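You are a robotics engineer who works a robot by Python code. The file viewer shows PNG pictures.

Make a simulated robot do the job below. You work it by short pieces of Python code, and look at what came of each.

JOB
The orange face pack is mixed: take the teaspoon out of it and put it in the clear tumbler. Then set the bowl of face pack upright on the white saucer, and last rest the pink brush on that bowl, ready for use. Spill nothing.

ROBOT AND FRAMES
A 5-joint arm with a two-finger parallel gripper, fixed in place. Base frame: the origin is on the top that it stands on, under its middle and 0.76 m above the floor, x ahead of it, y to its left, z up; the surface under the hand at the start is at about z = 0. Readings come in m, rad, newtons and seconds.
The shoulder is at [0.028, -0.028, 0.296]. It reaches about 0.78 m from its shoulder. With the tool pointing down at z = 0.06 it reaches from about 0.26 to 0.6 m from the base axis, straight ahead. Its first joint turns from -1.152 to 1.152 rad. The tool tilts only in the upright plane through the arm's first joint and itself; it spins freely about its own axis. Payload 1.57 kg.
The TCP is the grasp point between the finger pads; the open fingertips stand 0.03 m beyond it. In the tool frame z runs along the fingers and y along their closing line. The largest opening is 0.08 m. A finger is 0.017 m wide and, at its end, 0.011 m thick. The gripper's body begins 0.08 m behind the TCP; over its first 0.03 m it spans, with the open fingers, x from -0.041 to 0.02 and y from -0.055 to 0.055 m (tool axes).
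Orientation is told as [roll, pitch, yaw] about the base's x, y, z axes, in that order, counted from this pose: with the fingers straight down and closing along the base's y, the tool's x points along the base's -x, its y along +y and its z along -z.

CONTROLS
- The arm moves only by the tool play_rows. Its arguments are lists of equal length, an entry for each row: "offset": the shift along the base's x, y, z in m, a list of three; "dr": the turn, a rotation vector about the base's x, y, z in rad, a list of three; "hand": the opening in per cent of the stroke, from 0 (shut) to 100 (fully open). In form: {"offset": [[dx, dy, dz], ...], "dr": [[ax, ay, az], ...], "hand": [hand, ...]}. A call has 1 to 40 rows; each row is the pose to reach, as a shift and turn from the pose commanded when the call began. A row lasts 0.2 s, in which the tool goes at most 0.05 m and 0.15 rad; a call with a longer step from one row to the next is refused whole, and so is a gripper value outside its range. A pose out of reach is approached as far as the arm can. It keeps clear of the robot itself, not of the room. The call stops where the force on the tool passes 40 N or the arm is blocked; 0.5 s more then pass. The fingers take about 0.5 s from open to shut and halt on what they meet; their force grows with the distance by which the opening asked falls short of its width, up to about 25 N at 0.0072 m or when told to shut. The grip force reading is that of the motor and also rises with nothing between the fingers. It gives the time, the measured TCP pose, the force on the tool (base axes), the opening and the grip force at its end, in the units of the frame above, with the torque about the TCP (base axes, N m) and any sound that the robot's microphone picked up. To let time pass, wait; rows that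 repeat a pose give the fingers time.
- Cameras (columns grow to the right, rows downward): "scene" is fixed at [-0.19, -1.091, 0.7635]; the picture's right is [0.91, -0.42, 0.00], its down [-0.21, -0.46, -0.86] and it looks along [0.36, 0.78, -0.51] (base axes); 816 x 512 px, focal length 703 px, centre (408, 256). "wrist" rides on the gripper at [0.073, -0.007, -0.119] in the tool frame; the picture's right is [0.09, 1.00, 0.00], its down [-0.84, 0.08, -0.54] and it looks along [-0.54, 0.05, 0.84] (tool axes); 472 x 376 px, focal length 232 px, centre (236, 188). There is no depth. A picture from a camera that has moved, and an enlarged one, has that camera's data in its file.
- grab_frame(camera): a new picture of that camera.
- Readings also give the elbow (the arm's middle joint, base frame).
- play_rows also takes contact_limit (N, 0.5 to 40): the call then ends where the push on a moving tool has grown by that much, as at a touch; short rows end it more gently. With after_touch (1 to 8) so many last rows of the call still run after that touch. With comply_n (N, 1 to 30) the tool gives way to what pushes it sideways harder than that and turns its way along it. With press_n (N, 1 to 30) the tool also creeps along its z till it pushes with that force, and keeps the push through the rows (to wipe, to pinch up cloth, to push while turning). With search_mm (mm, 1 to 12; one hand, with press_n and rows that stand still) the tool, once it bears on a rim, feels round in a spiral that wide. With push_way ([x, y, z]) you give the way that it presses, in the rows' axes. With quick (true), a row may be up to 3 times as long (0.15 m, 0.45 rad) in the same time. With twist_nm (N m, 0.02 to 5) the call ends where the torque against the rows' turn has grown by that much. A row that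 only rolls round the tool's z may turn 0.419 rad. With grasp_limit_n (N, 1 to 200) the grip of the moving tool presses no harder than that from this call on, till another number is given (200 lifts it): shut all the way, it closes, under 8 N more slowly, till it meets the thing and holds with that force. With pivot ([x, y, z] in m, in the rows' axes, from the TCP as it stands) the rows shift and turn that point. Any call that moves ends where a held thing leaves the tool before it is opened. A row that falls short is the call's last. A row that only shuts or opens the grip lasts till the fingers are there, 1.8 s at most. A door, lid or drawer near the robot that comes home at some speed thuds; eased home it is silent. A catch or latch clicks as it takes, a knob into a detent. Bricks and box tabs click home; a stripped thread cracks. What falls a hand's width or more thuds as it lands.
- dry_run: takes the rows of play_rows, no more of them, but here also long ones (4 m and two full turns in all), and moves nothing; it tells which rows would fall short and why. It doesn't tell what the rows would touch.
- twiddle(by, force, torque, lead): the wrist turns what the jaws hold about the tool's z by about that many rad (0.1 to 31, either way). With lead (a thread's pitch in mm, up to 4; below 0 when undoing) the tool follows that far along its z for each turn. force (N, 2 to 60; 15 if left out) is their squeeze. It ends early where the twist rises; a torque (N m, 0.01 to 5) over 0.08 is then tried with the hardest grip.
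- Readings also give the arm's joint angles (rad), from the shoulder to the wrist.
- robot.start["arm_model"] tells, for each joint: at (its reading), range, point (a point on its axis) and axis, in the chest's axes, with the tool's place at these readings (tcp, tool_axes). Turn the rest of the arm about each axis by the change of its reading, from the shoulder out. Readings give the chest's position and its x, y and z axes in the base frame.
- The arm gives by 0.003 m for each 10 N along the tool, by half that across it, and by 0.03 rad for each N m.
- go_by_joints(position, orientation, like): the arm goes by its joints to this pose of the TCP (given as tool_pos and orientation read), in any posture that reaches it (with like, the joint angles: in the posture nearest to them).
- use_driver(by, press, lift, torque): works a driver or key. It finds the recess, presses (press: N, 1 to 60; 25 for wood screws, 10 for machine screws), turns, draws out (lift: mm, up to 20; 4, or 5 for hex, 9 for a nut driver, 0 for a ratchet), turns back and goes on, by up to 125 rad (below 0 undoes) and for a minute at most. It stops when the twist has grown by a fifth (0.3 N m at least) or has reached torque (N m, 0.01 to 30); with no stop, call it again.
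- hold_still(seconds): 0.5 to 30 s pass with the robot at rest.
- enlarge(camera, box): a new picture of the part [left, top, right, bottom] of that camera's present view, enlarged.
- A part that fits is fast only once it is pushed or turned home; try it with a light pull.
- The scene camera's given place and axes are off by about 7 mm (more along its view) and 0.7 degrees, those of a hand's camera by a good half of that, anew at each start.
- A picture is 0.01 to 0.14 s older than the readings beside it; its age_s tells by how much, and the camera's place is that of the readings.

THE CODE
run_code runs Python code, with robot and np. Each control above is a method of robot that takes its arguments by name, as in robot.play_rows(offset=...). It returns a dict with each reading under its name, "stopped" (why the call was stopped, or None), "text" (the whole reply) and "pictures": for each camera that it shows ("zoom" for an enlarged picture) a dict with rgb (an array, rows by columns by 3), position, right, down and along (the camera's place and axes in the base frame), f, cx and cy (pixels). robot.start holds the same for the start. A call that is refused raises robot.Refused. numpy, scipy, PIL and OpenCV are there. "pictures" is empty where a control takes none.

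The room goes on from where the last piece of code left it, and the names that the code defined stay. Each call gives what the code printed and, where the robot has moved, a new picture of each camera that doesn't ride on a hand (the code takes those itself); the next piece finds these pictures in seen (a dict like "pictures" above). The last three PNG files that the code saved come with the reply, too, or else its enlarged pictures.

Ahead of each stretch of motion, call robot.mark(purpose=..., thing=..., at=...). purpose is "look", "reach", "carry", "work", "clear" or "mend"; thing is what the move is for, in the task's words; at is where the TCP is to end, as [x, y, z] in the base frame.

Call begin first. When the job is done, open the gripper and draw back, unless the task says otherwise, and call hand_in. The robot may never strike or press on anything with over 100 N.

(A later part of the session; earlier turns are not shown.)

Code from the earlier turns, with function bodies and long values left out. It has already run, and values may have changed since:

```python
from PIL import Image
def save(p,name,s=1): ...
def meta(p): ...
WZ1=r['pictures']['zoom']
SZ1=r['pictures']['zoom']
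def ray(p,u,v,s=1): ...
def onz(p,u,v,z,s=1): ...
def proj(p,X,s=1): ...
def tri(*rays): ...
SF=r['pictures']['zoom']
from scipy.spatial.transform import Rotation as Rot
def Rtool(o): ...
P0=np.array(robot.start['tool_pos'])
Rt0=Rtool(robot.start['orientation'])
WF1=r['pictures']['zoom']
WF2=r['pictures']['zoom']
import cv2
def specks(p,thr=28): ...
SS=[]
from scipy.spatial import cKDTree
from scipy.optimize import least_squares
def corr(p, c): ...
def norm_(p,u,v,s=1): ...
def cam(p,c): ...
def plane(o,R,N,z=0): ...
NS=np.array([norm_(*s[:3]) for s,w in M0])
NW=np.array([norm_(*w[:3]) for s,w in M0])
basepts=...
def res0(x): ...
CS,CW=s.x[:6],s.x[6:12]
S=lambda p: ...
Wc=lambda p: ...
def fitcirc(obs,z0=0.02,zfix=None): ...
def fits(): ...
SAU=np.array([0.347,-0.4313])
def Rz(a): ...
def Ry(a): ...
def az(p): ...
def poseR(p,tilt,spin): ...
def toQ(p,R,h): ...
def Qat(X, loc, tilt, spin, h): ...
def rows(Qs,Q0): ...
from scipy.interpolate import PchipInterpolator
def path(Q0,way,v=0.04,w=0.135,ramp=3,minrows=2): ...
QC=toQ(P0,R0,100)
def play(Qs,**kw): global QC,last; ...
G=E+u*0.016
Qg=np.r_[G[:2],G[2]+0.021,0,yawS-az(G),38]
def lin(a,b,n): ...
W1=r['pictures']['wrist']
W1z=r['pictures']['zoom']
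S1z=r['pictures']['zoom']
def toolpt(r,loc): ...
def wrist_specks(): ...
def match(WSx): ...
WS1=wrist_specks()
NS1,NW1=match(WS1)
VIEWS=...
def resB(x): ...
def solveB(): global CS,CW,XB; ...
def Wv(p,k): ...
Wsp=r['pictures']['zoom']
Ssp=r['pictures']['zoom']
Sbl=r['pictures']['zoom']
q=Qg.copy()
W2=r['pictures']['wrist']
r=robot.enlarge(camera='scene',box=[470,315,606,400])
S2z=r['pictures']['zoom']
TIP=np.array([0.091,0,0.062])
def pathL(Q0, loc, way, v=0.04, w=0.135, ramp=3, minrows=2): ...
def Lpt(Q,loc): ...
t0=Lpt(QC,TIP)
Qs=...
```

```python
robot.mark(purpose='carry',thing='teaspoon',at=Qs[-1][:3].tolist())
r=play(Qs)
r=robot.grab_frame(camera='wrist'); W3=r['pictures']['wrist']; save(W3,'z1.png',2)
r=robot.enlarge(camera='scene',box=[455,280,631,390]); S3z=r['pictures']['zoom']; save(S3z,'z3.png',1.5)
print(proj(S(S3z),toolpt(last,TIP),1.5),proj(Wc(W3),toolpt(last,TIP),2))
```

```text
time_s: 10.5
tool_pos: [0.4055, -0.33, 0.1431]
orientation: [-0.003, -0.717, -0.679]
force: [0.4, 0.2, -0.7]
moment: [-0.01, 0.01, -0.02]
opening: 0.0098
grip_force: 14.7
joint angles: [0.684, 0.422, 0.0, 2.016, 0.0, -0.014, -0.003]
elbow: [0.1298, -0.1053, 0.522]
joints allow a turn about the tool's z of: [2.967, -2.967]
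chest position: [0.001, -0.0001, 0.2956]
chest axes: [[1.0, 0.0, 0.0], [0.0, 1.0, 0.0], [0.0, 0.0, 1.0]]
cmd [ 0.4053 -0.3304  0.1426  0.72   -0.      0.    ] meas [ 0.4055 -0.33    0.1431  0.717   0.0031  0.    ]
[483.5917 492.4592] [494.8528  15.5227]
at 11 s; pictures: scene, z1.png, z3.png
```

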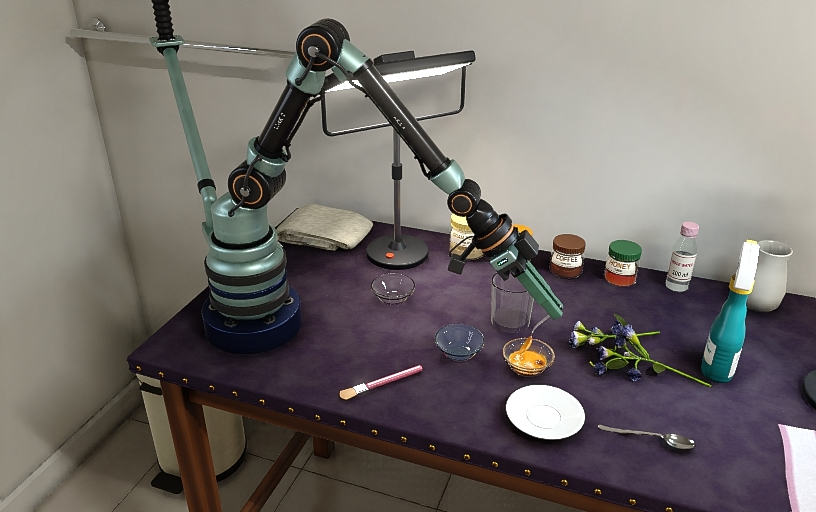

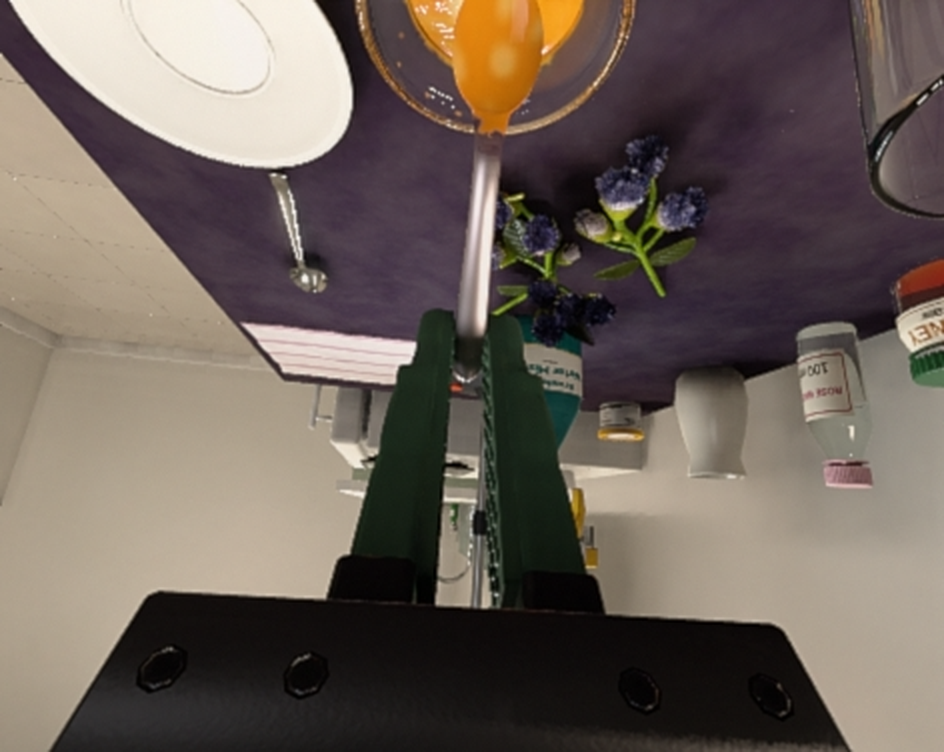

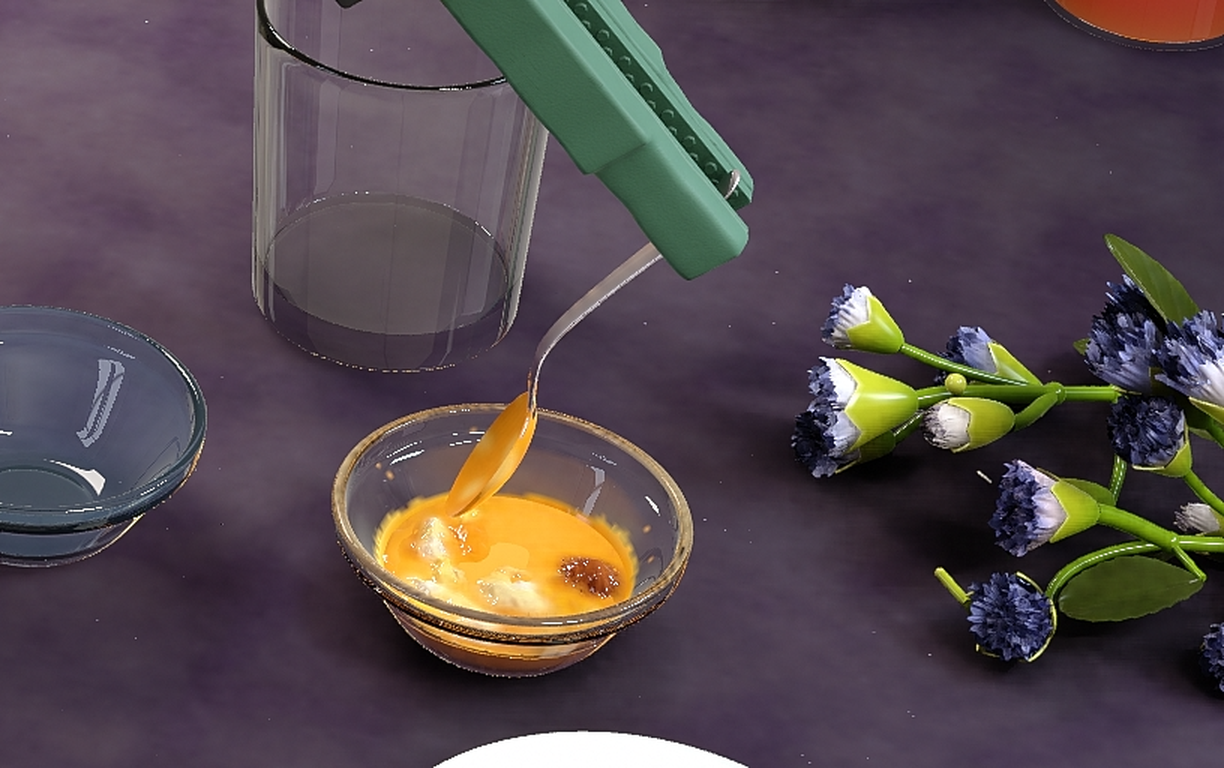

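```python
def intool(p,r,u,v,s,axis=1,val=0):
    o,d=ray(p,u,v,s); R=Rtool(r['orientation']); o=R.T@(o-np.array(r['tool_pos'])); d=R.T@d
    return o+d*(val-o[axis])/d[axis]
SP={}
for n,uv in [('tip',(450,514)),('back',(510,470)),('root',(532,400)),('neck',(545,348)),('mid',(610,283)),('end',(737,173))]:
    SP[n]=intool(S(S3z),last,*uv,1.5); print(n,SP[n],toolpt(last,SP[n]))
print(np.linalg.norm(SP['tip']-SP['end']))
r=robot.enlarge(camera='scene',box=[490,300,586,360]); S3y=r['pictures']['zoom']; save(S3y,'z1.png',1.5)
for sx in (1,-1):
  for sy in (1,-1): print(sx,sy,proj(S(S3y),toolpt(last,[sx*0.0082,sy*(last['opening']/2+0.0009),0.03]),1.5))
r=robot.enlarge(camera='scene',box=[455,264,570,336]); ST2=r['pictures']['zoom']
def circ(c,z,R,n=100): a=np.linspace(0,2*np.pi,n); return np.c_[c[0]+R*np.cos(a),c[1]+R*np.sin(a),np.full(n,z)]
def overlay(p,curves,name,s=1.5,col=(0,255,0)):
    im=np.array(Image.fromarray(np.array(p['rgb']).astype(np.uint8)).resize((int(p['rgb'].shape[1]*s),int(p['rgb'].shape[0]*s)),Image.LANCZOS))
    for c in curves:
        for u,v in proj(p,np.atleast_2d(c),s): cv2.circle(im,(int(u),int(v)),1,col,-1)
    Image.fromarray(im).save(name)
TUM=np.array([0.4354,-0.1907])
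overlay(S(ST2),[circ(TUM,0.0915,0.0387),circ(TUM,0.0102,0.0324),circ(TUM,0,0.033)],'z2.png')
```

```text
tip [0.1018 0.     0.0631] [ 0.3779 -0.308   0.0286]
back [0.0816 0.     0.0598] [ 0.3881 -0.3162  0.0444]
root [0.0651 0.     0.0459] [ 0.3907 -0.3182  0.0658]
neck [0.0537 0.     0.0353] [ 0.392  -0.3192  0.0812]
mid [0.03   0.     0.0281] [ 0.4022 -0.3275  0.1022]
end [-0.0121  0.      0.0183] [ 0.4219 -0.3433  0.1373]
0.12242461072226142
1 1 [827.2236 173.6691]
1 -1 [820.7851 224.7055]
-1 1 [936.1795 116.9051]
-1 -1 [930.6457 167.8109]
at 11 s; pictures: z1.png, z2.png
```

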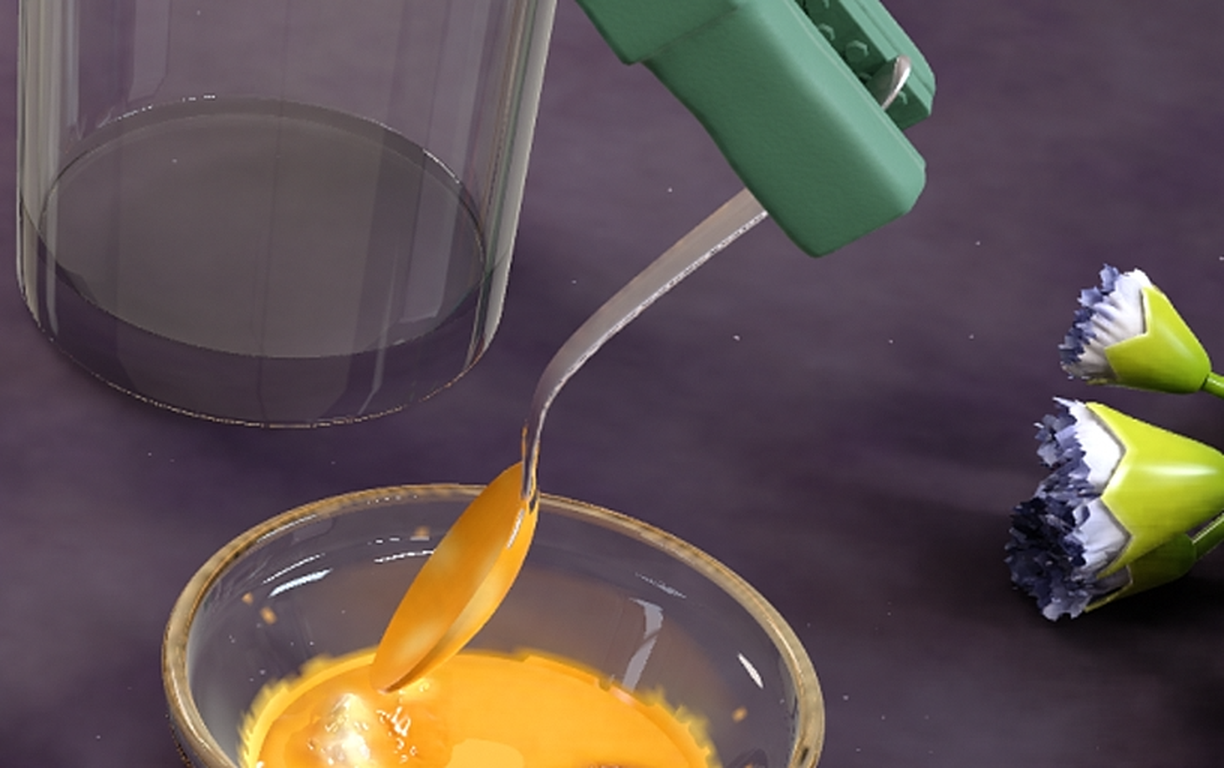

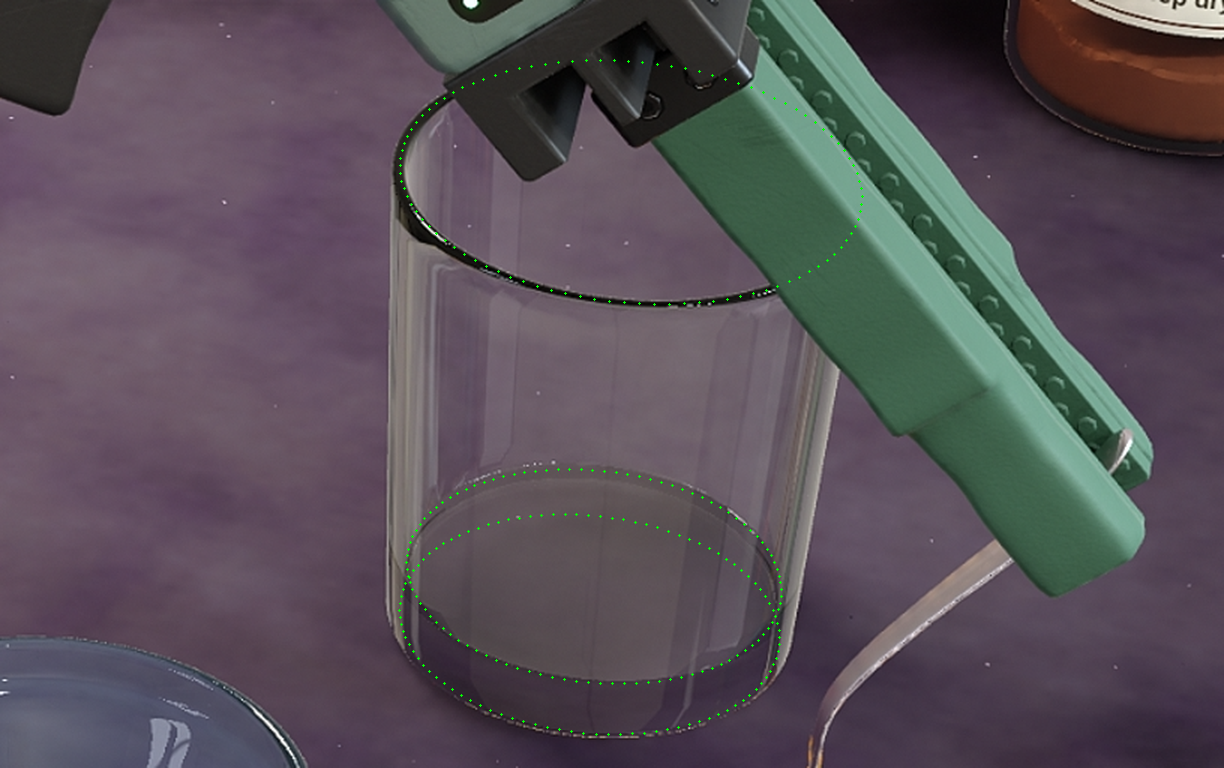

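```python
TIP=SP['tip']; ur=TUM/np.linalg.norm(TUM); Tp=TUM-0.023*ur; Te=TUM-0.016*ur
way=[np.r_[0.383,-0.297,0.095,0.72,0,0],np.r_[0.401,-0.247,0.128,0.72,0,0],np.r_[Te+[-0.001,-0.003],0.112,0.72,0,0],np.r_[Tp+0.002*ur,0.06,0.715,0,0],np.r_[Tp,0.019,0.71,0,0]]
Qs=pathL(QC,TIP,way,v=0.022)
print(np.array([Lpt(q,TIP) for q in Qs]))
Qend=Qat([*Tp,0.011],TIP,0.71,0,0)
robot.mark(purpose='carry',thing='teaspoon',at=Qend[:3].tolist())
r=play(Qs)
print('tip',toolpt(last,TIP))
r=robot.grab_frame(camera='wrist'); W4=r['pictures']['wrist']; save(W4,'z1.png',2)
r=robot.enlarge(camera='scene',box=[440,245,592,340]); S4=r['pictures']['zoom']
overlay(S(S4),[circ(TUM,0.0915,0.0387),circ(TUM,0.0102,0.0324)]+[toolpt(last,v) for v in SP.values()],'z2.png')
```

```text
[[ 0.3783 -0.3083  0.0316]
 [ 0.3785 -0.3079  0.0424]
 [ 0.3793 -0.306   0.0601]
 [ 0.3811 -0.3017  0.081 ]
 [ 0.3842 -0.294   0.1004]
 [ 0.3894 -0.2798  0.1145]
 [ 0.3955 -0.2629  0.1243]
 [ 0.4019 -0.2444  0.128 ]
 [ 0.4082 -0.2254  0.126 ]
 [ 0.4143 -0.2067  0.1221]
 [ 0.4195 -0.1889  0.1142]
 [ 0.4186 -0.1842  0.0938]
 [ 0.417  -0.1828  0.0724]
 [ 0.4157 -0.182   0.0511]
 [ 0.4149 -0.1816  0.0333]
 [ 0.4145 -0.1815  0.0226]
 [ 0.4143 -0.1815  0.019 ]]
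time_s: 14.2
tool_pos: [0.448, -0.1955, 0.1352]
orientation: [-0.003, -0.71, -0.409]
force: [-0.3, -0.1, -0.4]
moment: [0.0, 0.03, 0.04]
opening: 0.0098
grip_force: 14.0
joint angles: [0.414, 0.358, 0.0, 2.162, 0.0, -0.089, -0.002]
elbow: [0.1413, -0.0589, 0.53]
joints allow a turn about the tool's z of: [2.967, -2.967]
chest position: [0.001, -0.0001, 0.2956]
chest axes: [[1.0, 0.0, 0.0], [0.0, 1.0, 0.0], [0.0, 0.0, 1.0]]
cmd [ 0.4474 -0.1959  0.1332  0.71    0.      0.    ] meas [ 0.448  -0.1955  0.1352  0.71    0.0019  0.    ]
tip [ 0.4148 -0.1813  0.021 ]
at 14 s; pictures: scene, z1.png, z2.png
```

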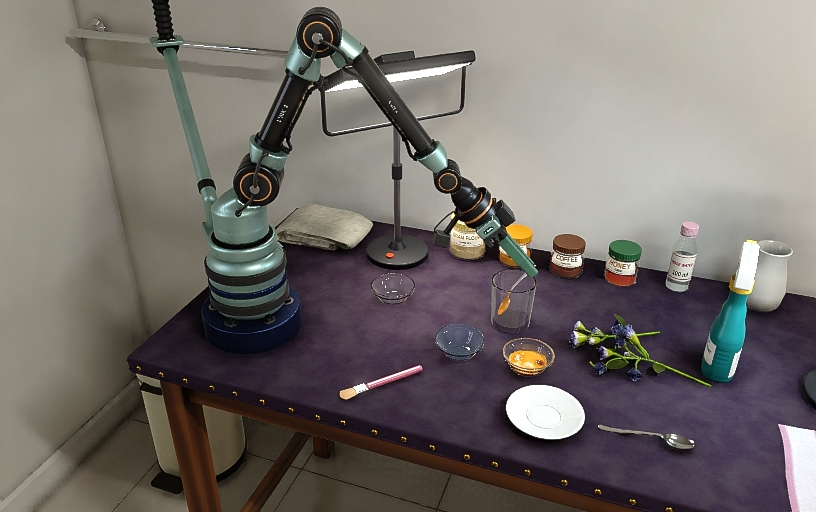

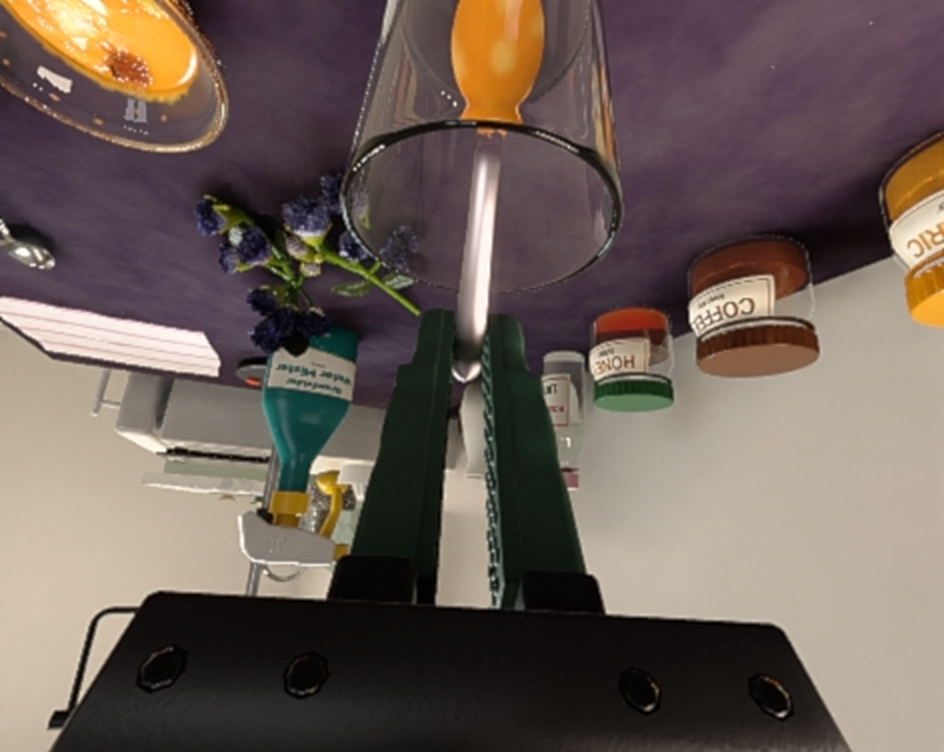

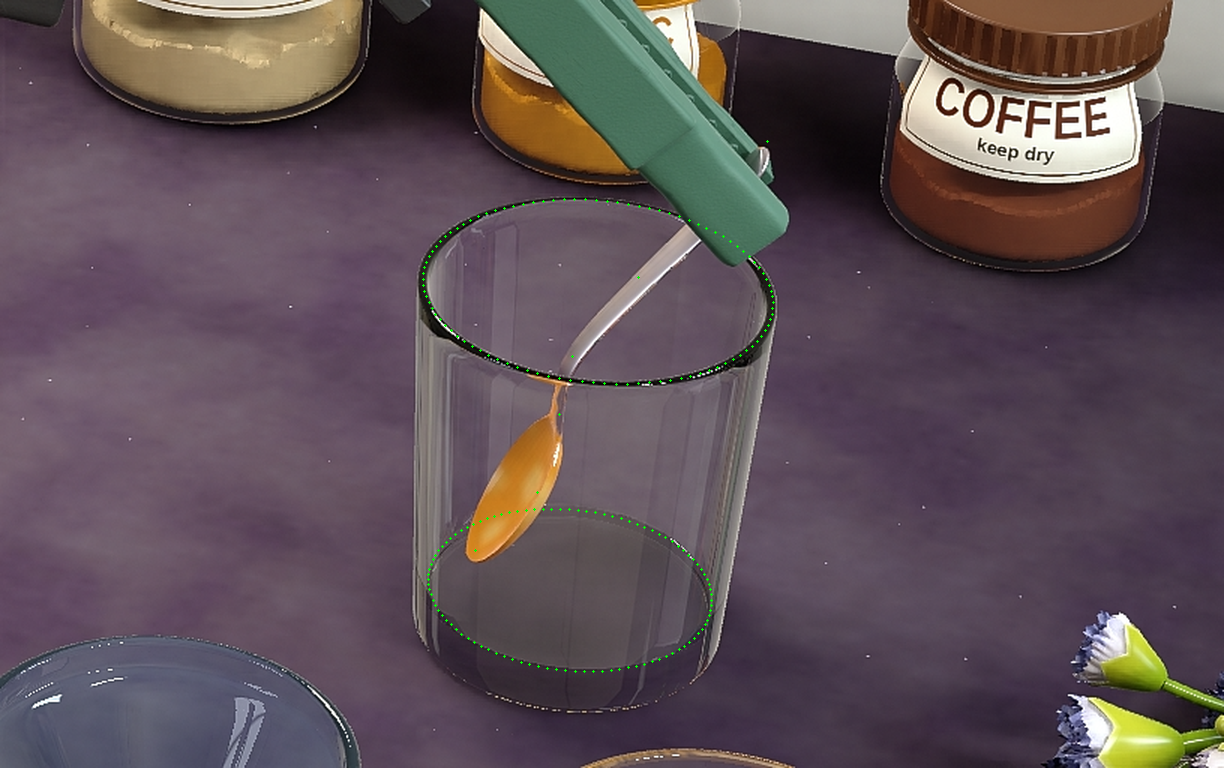

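```python
Qend=Qat([*Tp,0.0105],TIP,0.71,0,0)
r=play(lin(QC,Qend,3),contact_limit=2.5)
print('tip',toolpt(last,TIP))
robot.mark(purpose='clear',thing='teaspoon',at=QC[:3].tolist())
q=QC.copy(); q[5]=28
r=play([q])
r=robot.enlarge(camera='scene',box=[440,245,592,340]); S5=r['pictures']['zoom']; save(S5,'z1.png',1.5)
r=robot.enlarge(camera='scene',box=[490,333,567,381]); S6=r['pictures']['zoom']; save(S6,'z2.png',1.5)
r=robot.enlarge(camera='scene',box=[360,268,427,310]); S7=r['pictures']['zoom']; save(S7,'z3.png',1.5)
```

```text
time_s: 15.3
tool_pos: [0.4457, -0.1962, 0.1254]
orientation: [-0.003, -0.71, -0.409]
force: [-0.6, -0.4, 0.3]
moment: [0.01, -0.01, 0.0]
opening: 0.0098
grip_force: 14.5
joint angles: [0.412, 0.386, 0.0, 2.162, 0.0, -0.117, -0.002]
elbow: [0.1428, -0.064, 0.5265]
joints allow a turn about the tool's z of: [2.967, -2.967]
chest position: [0.001, -0.0001, 0.2956]
chest axes: [[1.0, 0.0, 0.0], [0.0, 1.0, 0.0], [0.0, 0.0, 1.0]]
cmd [ 0.4474 -0.1959  0.1247  0.71    0.      0.    ] meas [ 0.4457 -0.1962  0.1254  0.71    0.0043  0.    ]
tip [ 0.4125 -0.182   0.0112]
time_s: 15.9
tool_pos: [0.4454, -0.1963, 0.1254]
orientation: [-0.003, -0.71, -0.409]
force: [-0.3, -0.6, -0.1]
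mean force: [-0.11, -0.11, 0.19]
moment: [0.01, -0.04, -0.02]
opening: 0.0229
grip_force: 0.1
joint angles: [0.412, 0.384, 0.0, 2.164, 0.0, -0.117, -0.002]
elbow: [0.1453, -0.0659, 0.5241]
joints allow a turn about the tool's z of: [2.967, -2.967]
chest position: [0.001, -0.0001, 0.2956]
chest axes: [[1.0, 0.0, 0.0], [0.0, 1.0, 0.0], [0.0, 0.0, 1.0]]
cmd [ 0.4474 -0.1959  0.1247  0.71    0.     28.    ] meas [ 0.4454 -0.1963  0.1254  0.71    0.0046 28.    ]
at 16 s; pictures: scene, z1.png, z2.png, z3.png
```

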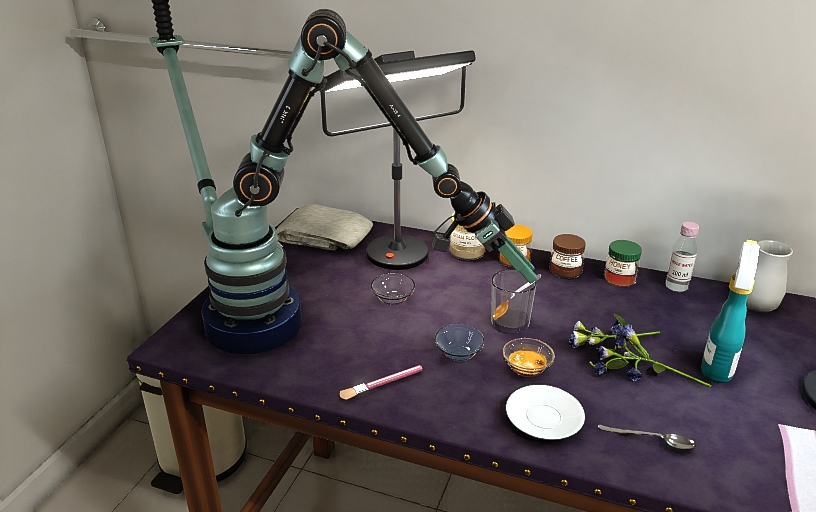

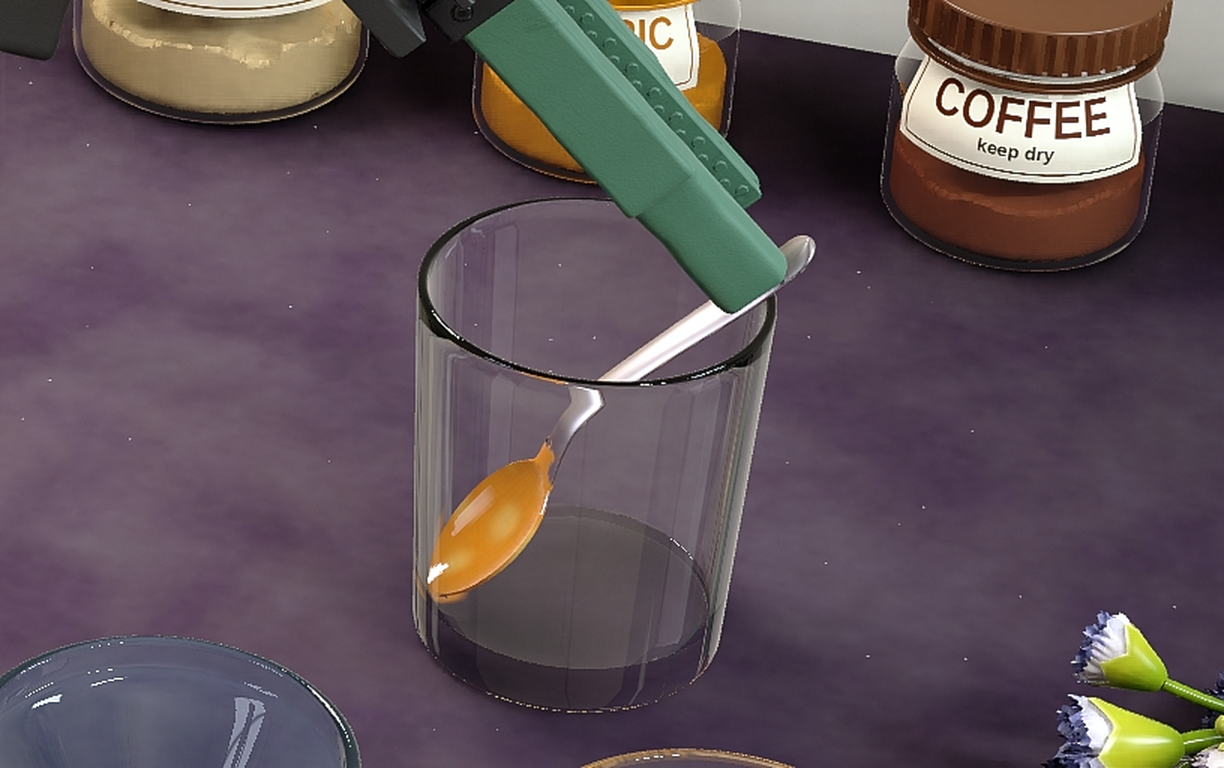

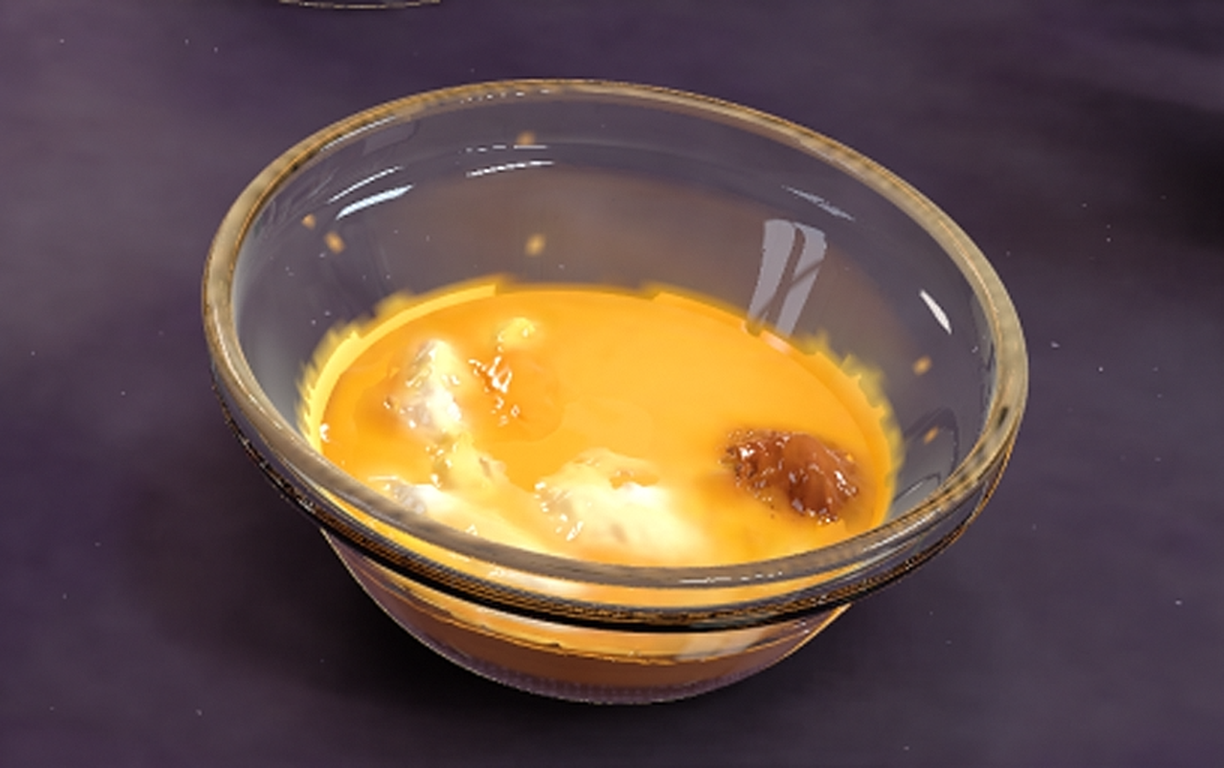

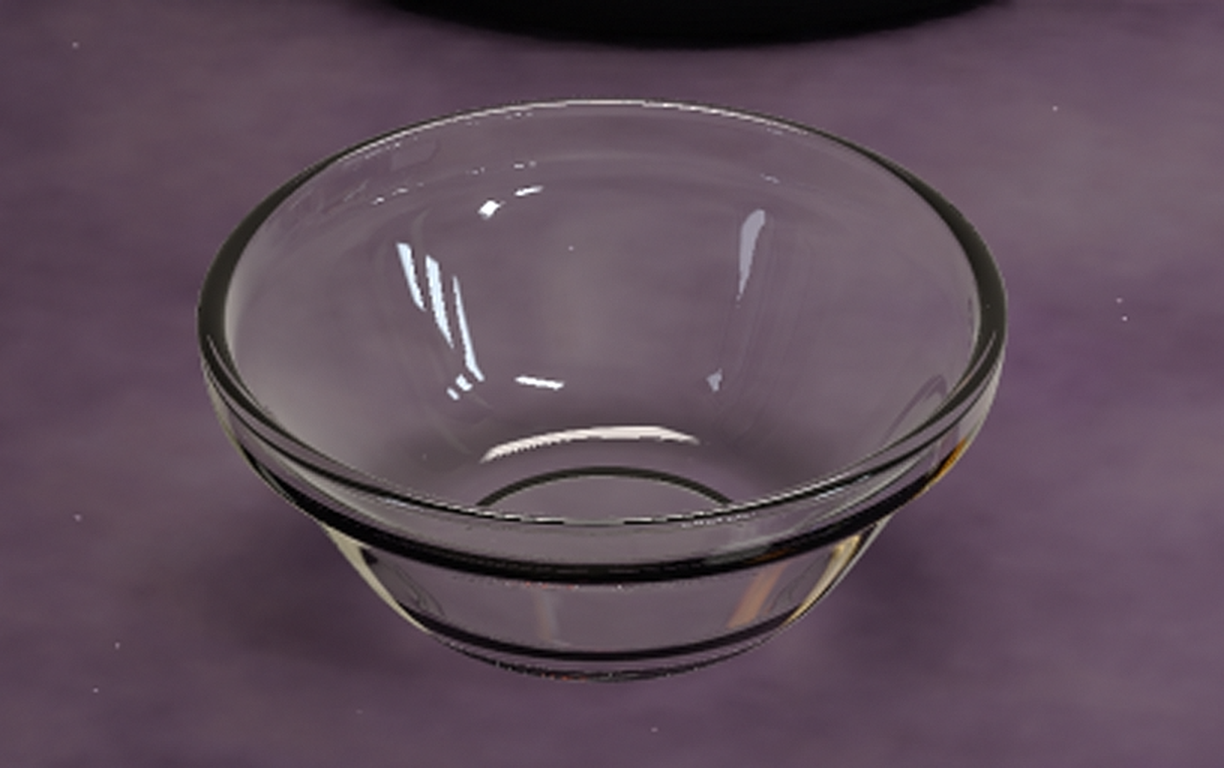

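```python
c,e=fitcirc([(S(S6),1.5,[(203,295),(240,195),(360,112),(560,79),(760,112),(920,200),(1028,375)])],zfix=0.0327); print(c,e)
BOWL=c[:2].copy()
sil=[(203,295),(210,365),(225,415),(250,455),(290,500),(322,527),(345,565),(390,620),(450,662),(530,692),(620,705),(720,692),(800,650),(848,607),(900,582),(960,540),(1000,485),(1020,430),(1028,375),(560,79),(360,112),(640,633),(480,608)]
im=np.full((800,1000,3),255,np.uint8)
def rz(r,z): return (int((r-0.005)*20000),int(760-z*20000))
for a in np.arange(0,0.056,0.005):
    cv2.line(im,rz(a,-1e-3),rz(a,0.04),(220,220,220)); cv2.line(im,rz(0,a),rz(0.06,a),(220,220,220))
    cv2.putText(im,'%d'%round(a*1000),rz(a,-0.0015),0,0.5,(0,0,0)); cv2.putText(im,'%d'%round(a*1000),rz(0.005,a),0,0.5,(0,0,0))
zs=np.linspace(0,0.038,60)
for u,v in sil:
    pts=[rz(np.linalg.norm(onz(S(S6),u,v,z,1.5)[:2]-BOWL),z) for z in zs]; cv2.polylines(im,[np.array(pts)],False,(255,0,0))
c2,e=fitcirc([(S(S7),1.5,[(197,320),(250,212),(400,127),(605,98),(800,124),(950,205),(1008,315)])],zfix=0.0327); print(c2,e)
for u,v in [(197,320),(208,390),(240,452),(290,500),(323,526),(360,582),(420,631),(500,667),(610,683),(720,665),(800,622),(855,567),(888,520),(930,490),(975,440),(1000,380),(610,586)]:
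    pts=[rz(np.linalg.norm(onz(S(S7),u,v,z,1.5)[:2]-c2[:2]),z) for z in zs]; cv2.polylines(im,[np.array(pts)],False,(0,0,255))
for a,b in [((543,530),(803,331)),((499,501),(811,388)),((737,438),(493,234)),((767,466),(486,149))]:
    X,e=tri(ray(Wv(WZ1,0),*a,2),ray(S(SZ1),*b,1.5)); rr=np.linalg.norm(X[:2]-BOWL); print(rr,X[2],e); cv2.circle(im,rz(rr,X[2]),5,(0,160,0),-1)
cv2.circle(im,rz(0.0304,0.0153),5,(0,160,0),-1)
Image.fromarray(im).save('z1.png')
```

```text
[ 0.3888 -0.3175  0.02    0.0429] 0.6240086642717579
[ 0.2683 -0.0279  0.02    0.0428] 0.29452495101604803
0.0348281143806429 0.023665583894702285 [6.686412638613783e-05, 6.686412638628086e-05]
0.03425053150872881 0.022761995725624238 [8.53487099451143e-06, 8.534870994307469e-06]
0.031171287269343966 0.019396777207647865 [3.090993984279003e-05, 3.090993984285562e-05]
0.03799894791197946 0.02850629685188545 [0.00010419649080443753, 0.0001041964908045458]
at 16 s; pictures: z1.png
```

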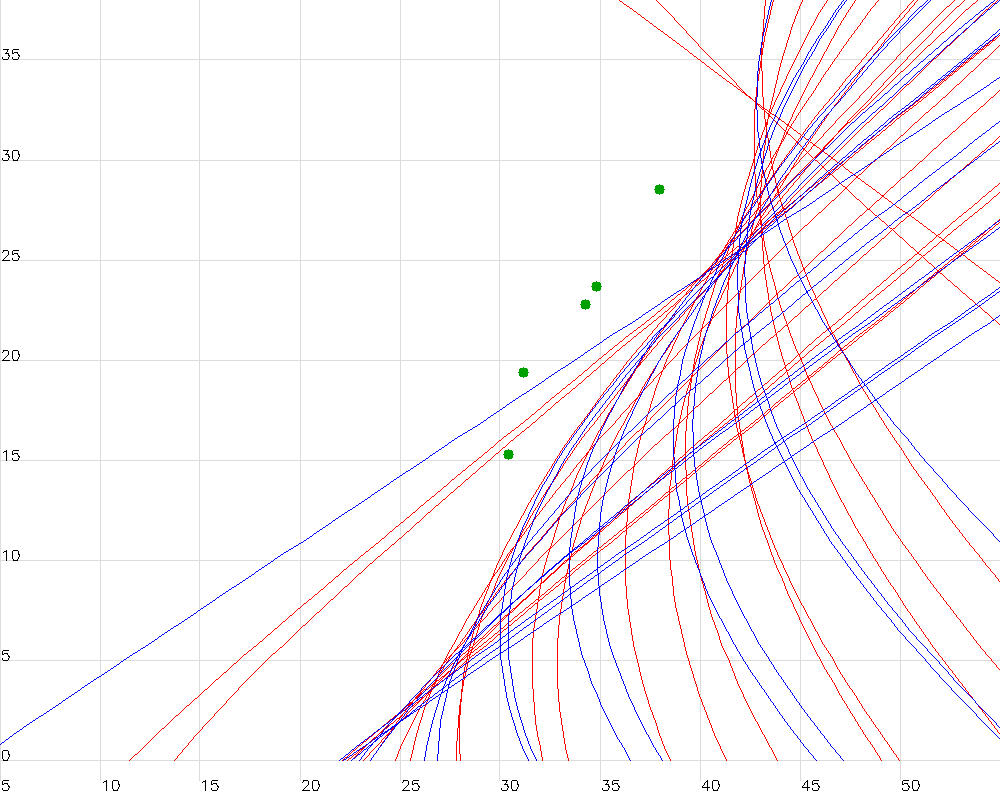

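```python
FT=np.array([0,0,0.03]); tb=0.47
ub=BOWL/np.linalg.norm(BOWL)
Fg=np.r_[BOWL-0.0361*ub,0.022]; axb=np.r_[np.sin(tb)*ub,-np.cos(tb)]
Qb=Qat(Fg,FT,tb,np.pi/2,25)
f0=Lpt(QC,FT); print(f0,Fg,Qb)
Qs=pathL(QC,FT,[np.r_[0.449,-0.200,0.132,0.70,0.06,28],np.r_[0.385,-0.245,0.128,0.58,0.8,25],np.r_[Fg-0.045*axb+[0.004,0,0.004],tb+0.01,1.5,25],np.r_[Fg-0.028*axb,tb,np.pi/2,25]],v=0.03)
print(np.c_[[Lpt(q,FT) for q in Qs],Qs[:,3:]])
print(robot.dry_run(**rows(list(Qs)+[Qb],QC))['text'])
robot.mark(purpose='reach',thing='bowl of face pack',at=Qb[:3].tolist())
r=play(Qs)
r=robot.grab_frame(camera='wrist'); W5=r['pictures']['wrist']; overlay(Wc(W5),[circ(BOWL,0.0327,0.0429),circ(SAU,0.0158,0.0598),circ(SAU,0.0055,0.026,40)],'z1.png',2)
r=robot.enlarge(camera='scene',box=[440,305,576,390]); S8=r['pictures']['zoom']; save(S8,'z2.png',1.5)
for sx in (1,-1):
  for sy in (1,-1): print(sx,sy,proj(S(S8),toolpt(last,[sx*0.0082,sy*(last['opening']/2+0.0009),0.0295]),1.5))
```

```text
[ 0.4653 -0.2038  0.102 ] [ 0.3608 -0.2946  0.022 ] [ 0.3503 -0.2861  0.0487  0.47    1.5708 25.    ]
[[ 0.4635 -0.2031  0.1061  0.7093  0.0043 28.    ]
 [ 0.4582 -0.2013  0.119   0.7066  0.0204 28.    ]
 [ 0.4435 -0.2006  0.132   0.6945  0.0932 27.9418]
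 [ 0.4272 -0.2079  0.1316  0.6706  0.2366 27.2798]
 [ 0.4146 -0.2174  0.1309  0.6467  0.3818 26.4922]
 [ 0.4035 -0.2274  0.1301  0.6229  0.5277 25.7626]
 [ 0.3933 -0.2372  0.1291  0.5996  0.6735 25.2059]
 [ 0.3838 -0.246   0.1278  0.5772  0.8183 25.    ]
 [ 0.3744 -0.2537  0.1228  0.556   0.9623 25.    ]
 [ 0.3651 -0.2609  0.1132  0.5353  1.1062 25.    ]
 [ 0.357  -0.268   0.0997  0.5151  1.2495 25.    ]
 [ 0.3509 -0.2754  0.0826  0.4953  1.3913 25.    ]
 [ 0.349  -0.2822  0.0649  0.479   1.5069 25.    ]
 [ 0.3504 -0.2856  0.0514  0.472   1.5565 25.    ]
 [ 0.351  -0.2866  0.047   0.47    1.5708 25.    ]]
every row is in reach
time_s: 19.3
tool_pos: [0.3397, -0.2784, 0.0742]
orientation: [-0.47, -0.004, 0.881]
force: [1.1, -0.2, -0.2]
moment: [0.01, 0.03, 0.0]
opening: 0.0195
grip_force: 0.0
joint angles: [0.686, 0.449, 0.0, 2.18, 0.0, 0.044, -1.567]
elbow: [0.1349, -0.1081, 0.5177]
joints allow a turn about the tool's z of: [4.538, -1.396]
chest position: [0.001, -0.0001, 0.2956]
chest axes: [[1.0, 0.0, 0.0], [0.0, 1.0, 0.0], [0.0, 0.0, 1.0]]
cmd [ 0.3405 -0.278   0.0737  0.47    1.5708 25.    ] meas [ 0.3397 -0.2784  0.0742  0.47    1.5661 25.    ]
1 1 [478.0836 370.7646]
1 -1 [583.5719 345.2516]
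-1 1 [491.3789 318.9699]
-1 -1 [595.7464 293.358 ]
at 19 s; pictures: scene, z1.png, z2.png
```

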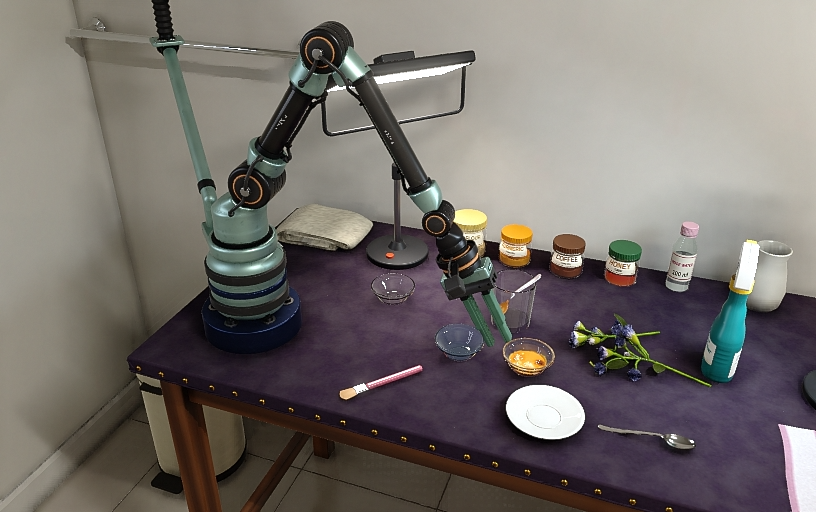

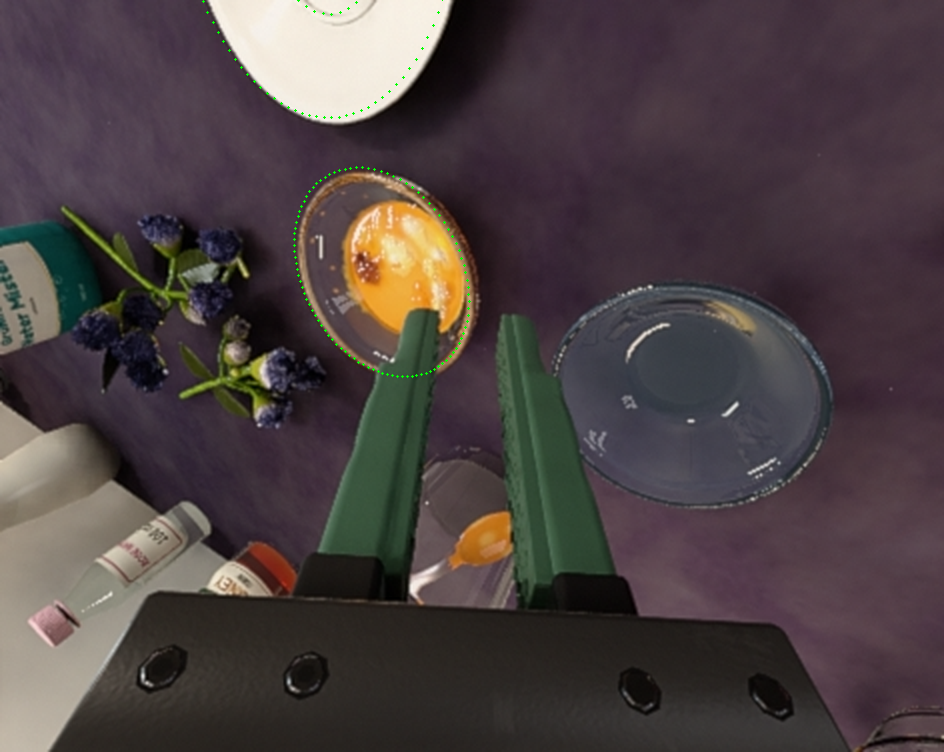

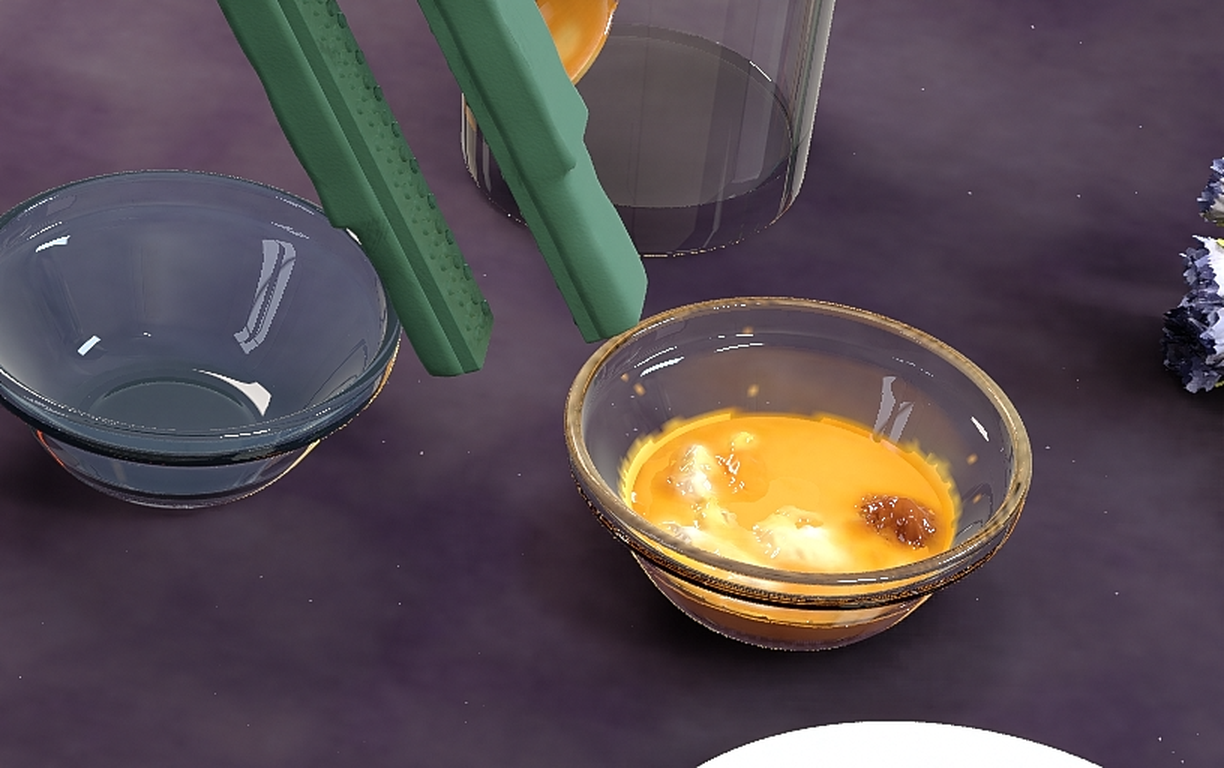

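```python
WS2=wrist_specks(); NS2,NW2=match(WS2)
VIEWS.append(dict(p=meta(W5),r=last,NS=NS2,NW=NW2,sf=[(meta(S8),1,1,(481,369)),(meta(S8),-1,1,(494,318)),(meta(S8),1,-1,(587,343))]))
solveB(); fits()
r=robot.enlarge(camera='wrist',box=[130,70,280,190]); W5z=r['pictures']['zoom']
c,e=fitcirc([(S(S6),1.5,[(203,295),(240,195),(360,112),(560,79),(760,112),(920,200),(1028,375)])],zfix=0.0327); print(c,e)
overlay(Wv(W5z,2),[circ(c,0.0327,0.0429)],'z1.png',2)
print(robot.grab_frame(camera='wrist')['text'])
```

```text
92 51 [-0.0018  0.0031]
[-0.0034 -0.0028  0.0072  0.0068 -0.0004 -0.0039  0.002  -0.0044  0.0051
 -0.0003 -0.0027  0.0004] [ 0.0409  0.0082  0.0304  0.087  -0.0014] [[-0.0002  0.0006 -0.0006  0.0002  0.001  -0.001 ]
 [ 0.0007  0.0003  0.0001  0.0002 -0.0002  0.0002]
 [-0.0002 -0.0013  0.0007 -0.0007 -0.0005  0.0004]] 67.02817149180174
bowl rim outer (array([ 0.3889, -0.3177,  0.0321,  0.0429]), np.float64(0.8690294990770092))
bowl rim mid (array([ 0.3887, -0.3177,  0.032 ,  0.0414]), np.float64(1.3293945884299483))
paste (array([ 0.389 , -0.3179,  0.0146,  0.0304]), np.float64(1.2556648540750746))
bowl foot (array([-178.9634, -193.0132,    0.02  ,  263.2236]), np.float64(1.79724805150272))
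saucer (array([ 0.3465, -0.4312,  0.0152,  0.0597]), np.float64(1.753220347730712))
saucer ring (array([ 0.3466, -0.4311,  0.0047,  0.0261]), np.float64(0.6150948553977735))
tumbler rim (array([ 0.4347, -0.1909,  0.0907,  0.0387]), np.float64(1.613790255022153))
tumbler floor (array([ 0.4357, -0.1904,  0.0095,  0.0324]), np.float64(1.2378565366686287))
tumbler foot (array([ -70.247 , -119.7465,    0.02  ,  138.8613]), np.float64(10.809612446450956))
blue (array([ 0.3039, -0.2328,  0.0315,  0.0429]), np.float64(1.3561678685777427))
[ 0.3878 -0.3182  0.02    0.0428] 0.6220997242516666
taken
at 19 s; pictures: z1.png
```

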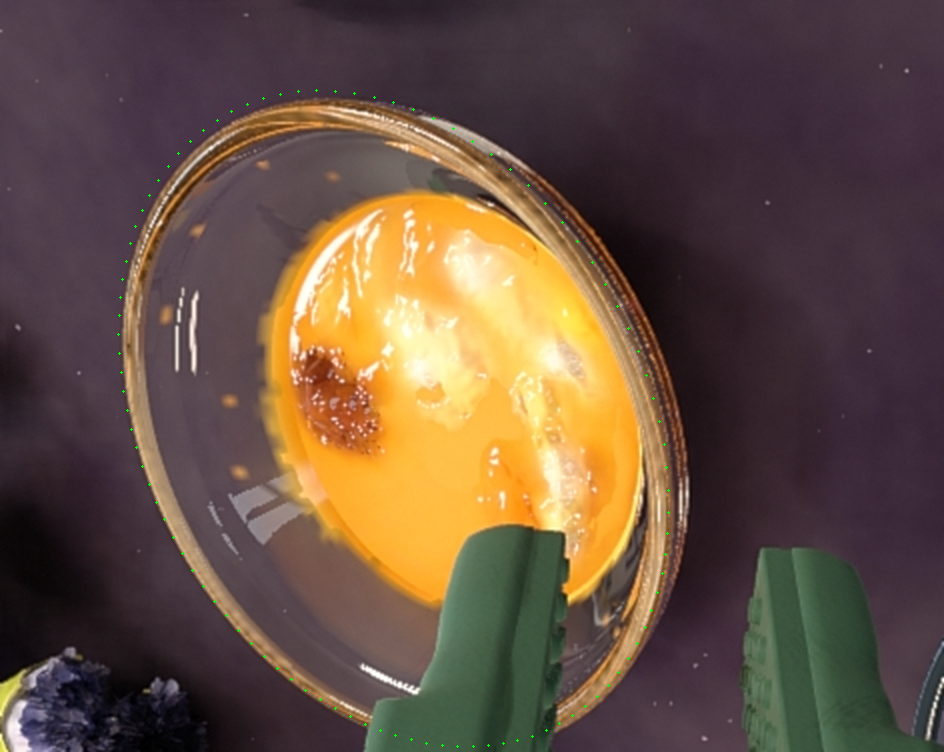

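```python
BOWL=np.array([0.3888,-0.3176]); ub=BOWL/np.linalg.norm(BOWL)
Fg=np.r_[BOWL-0.0358*ub,0.0207]; Qb=Qat(Fg,FT,tb,np.pi/2,25)
robot.mark(purpose='reach',thing='bowl of face pack',at=Qb[:3].tolist())
r=play(path(QC,[Qb],v=0.012,ramp=2))
print('tip',toolpt(last,FT),np.linalg.norm(toolpt(last,FT)[:2]-BOWL))
q=QC.copy(); q[5]=0
r=play([q],grasp_limit_n=22)
r=robot.enlarge(camera='wrist',box=[120,70,280,198]); W6z=r['pictures']['zoom']; save(W6z,'z1.png',2)
r=robot.enlarge(camera='scene',box=[440,305,576,390]); S9=r['pictures']['zoom']; overlay(S(S9),[circ(BOWL,0.0321,0.0429)],'z2.png')
```

```text
time_s: 20.6
tool_pos: [0.3514, -0.2864, 0.0481]
orientation: [-0.47, -0.004, 0.881]
force: [-0.4, 0.5, 0.3]
moment: [-0.02, 0.0, 0.03]
opening: 0.0195
grip_force: 0.0
joint angles: [0.686, 0.572, 0.0, 2.11, 0.0, -0.01, -1.566]
elbow: [0.1555, -0.1268, 0.4992]
joints allow a turn about the tool's z of: [4.538, -1.396]
chest position: [0.001, -0.0001, 0.2956]
chest axes: [[1.0, 0.0, 0.0], [0.0, 1.0, 0.0], [0.0, 0.0, 1.0]]
cmd [ 0.3506 -0.2864  0.0474  0.47    1.5708 25.    ] meas [ 0.3514 -0.2864  0.0481  0.47    1.5637 25.    ]
tip [ 0.3619 -0.295   0.0214] 0.03511990319398958
time_s: 21.9
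tool_pos: [0.3514, -0.2865, 0.0485]
orientation: [-0.468, 0.003, 0.888]
force: [-0.2, -0.4, -0.3]
mean force: [0.0, -0.12, -0.06]
moment: [0.01, 0.03, 0.01]
opening: 0.005
grip_force: 25.3
joint angles: [0.686, 0.571, 0.0, 2.11, 0.0, -0.007, -1.573]
elbow: [0.1555, -0.1268, 0.4992]
joints allow a turn about the tool's z of: [4.538, -1.396]
chest position: [0.001, -0.0001, 0.2956]
chest axes: [[1.0, 0.0, 0.0], [0.0, 1.0, 0.0], [0.0, 0.0, 1.0]]
cmd [ 0.3506 -0.2864  0.0474  0.47    1.5708  0.    ] meas [ 0.3514 -0.2865  0.0485  0.468   1.5732  0.    ]
at 22 s; pictures: scene, z1.png, z2.png
```

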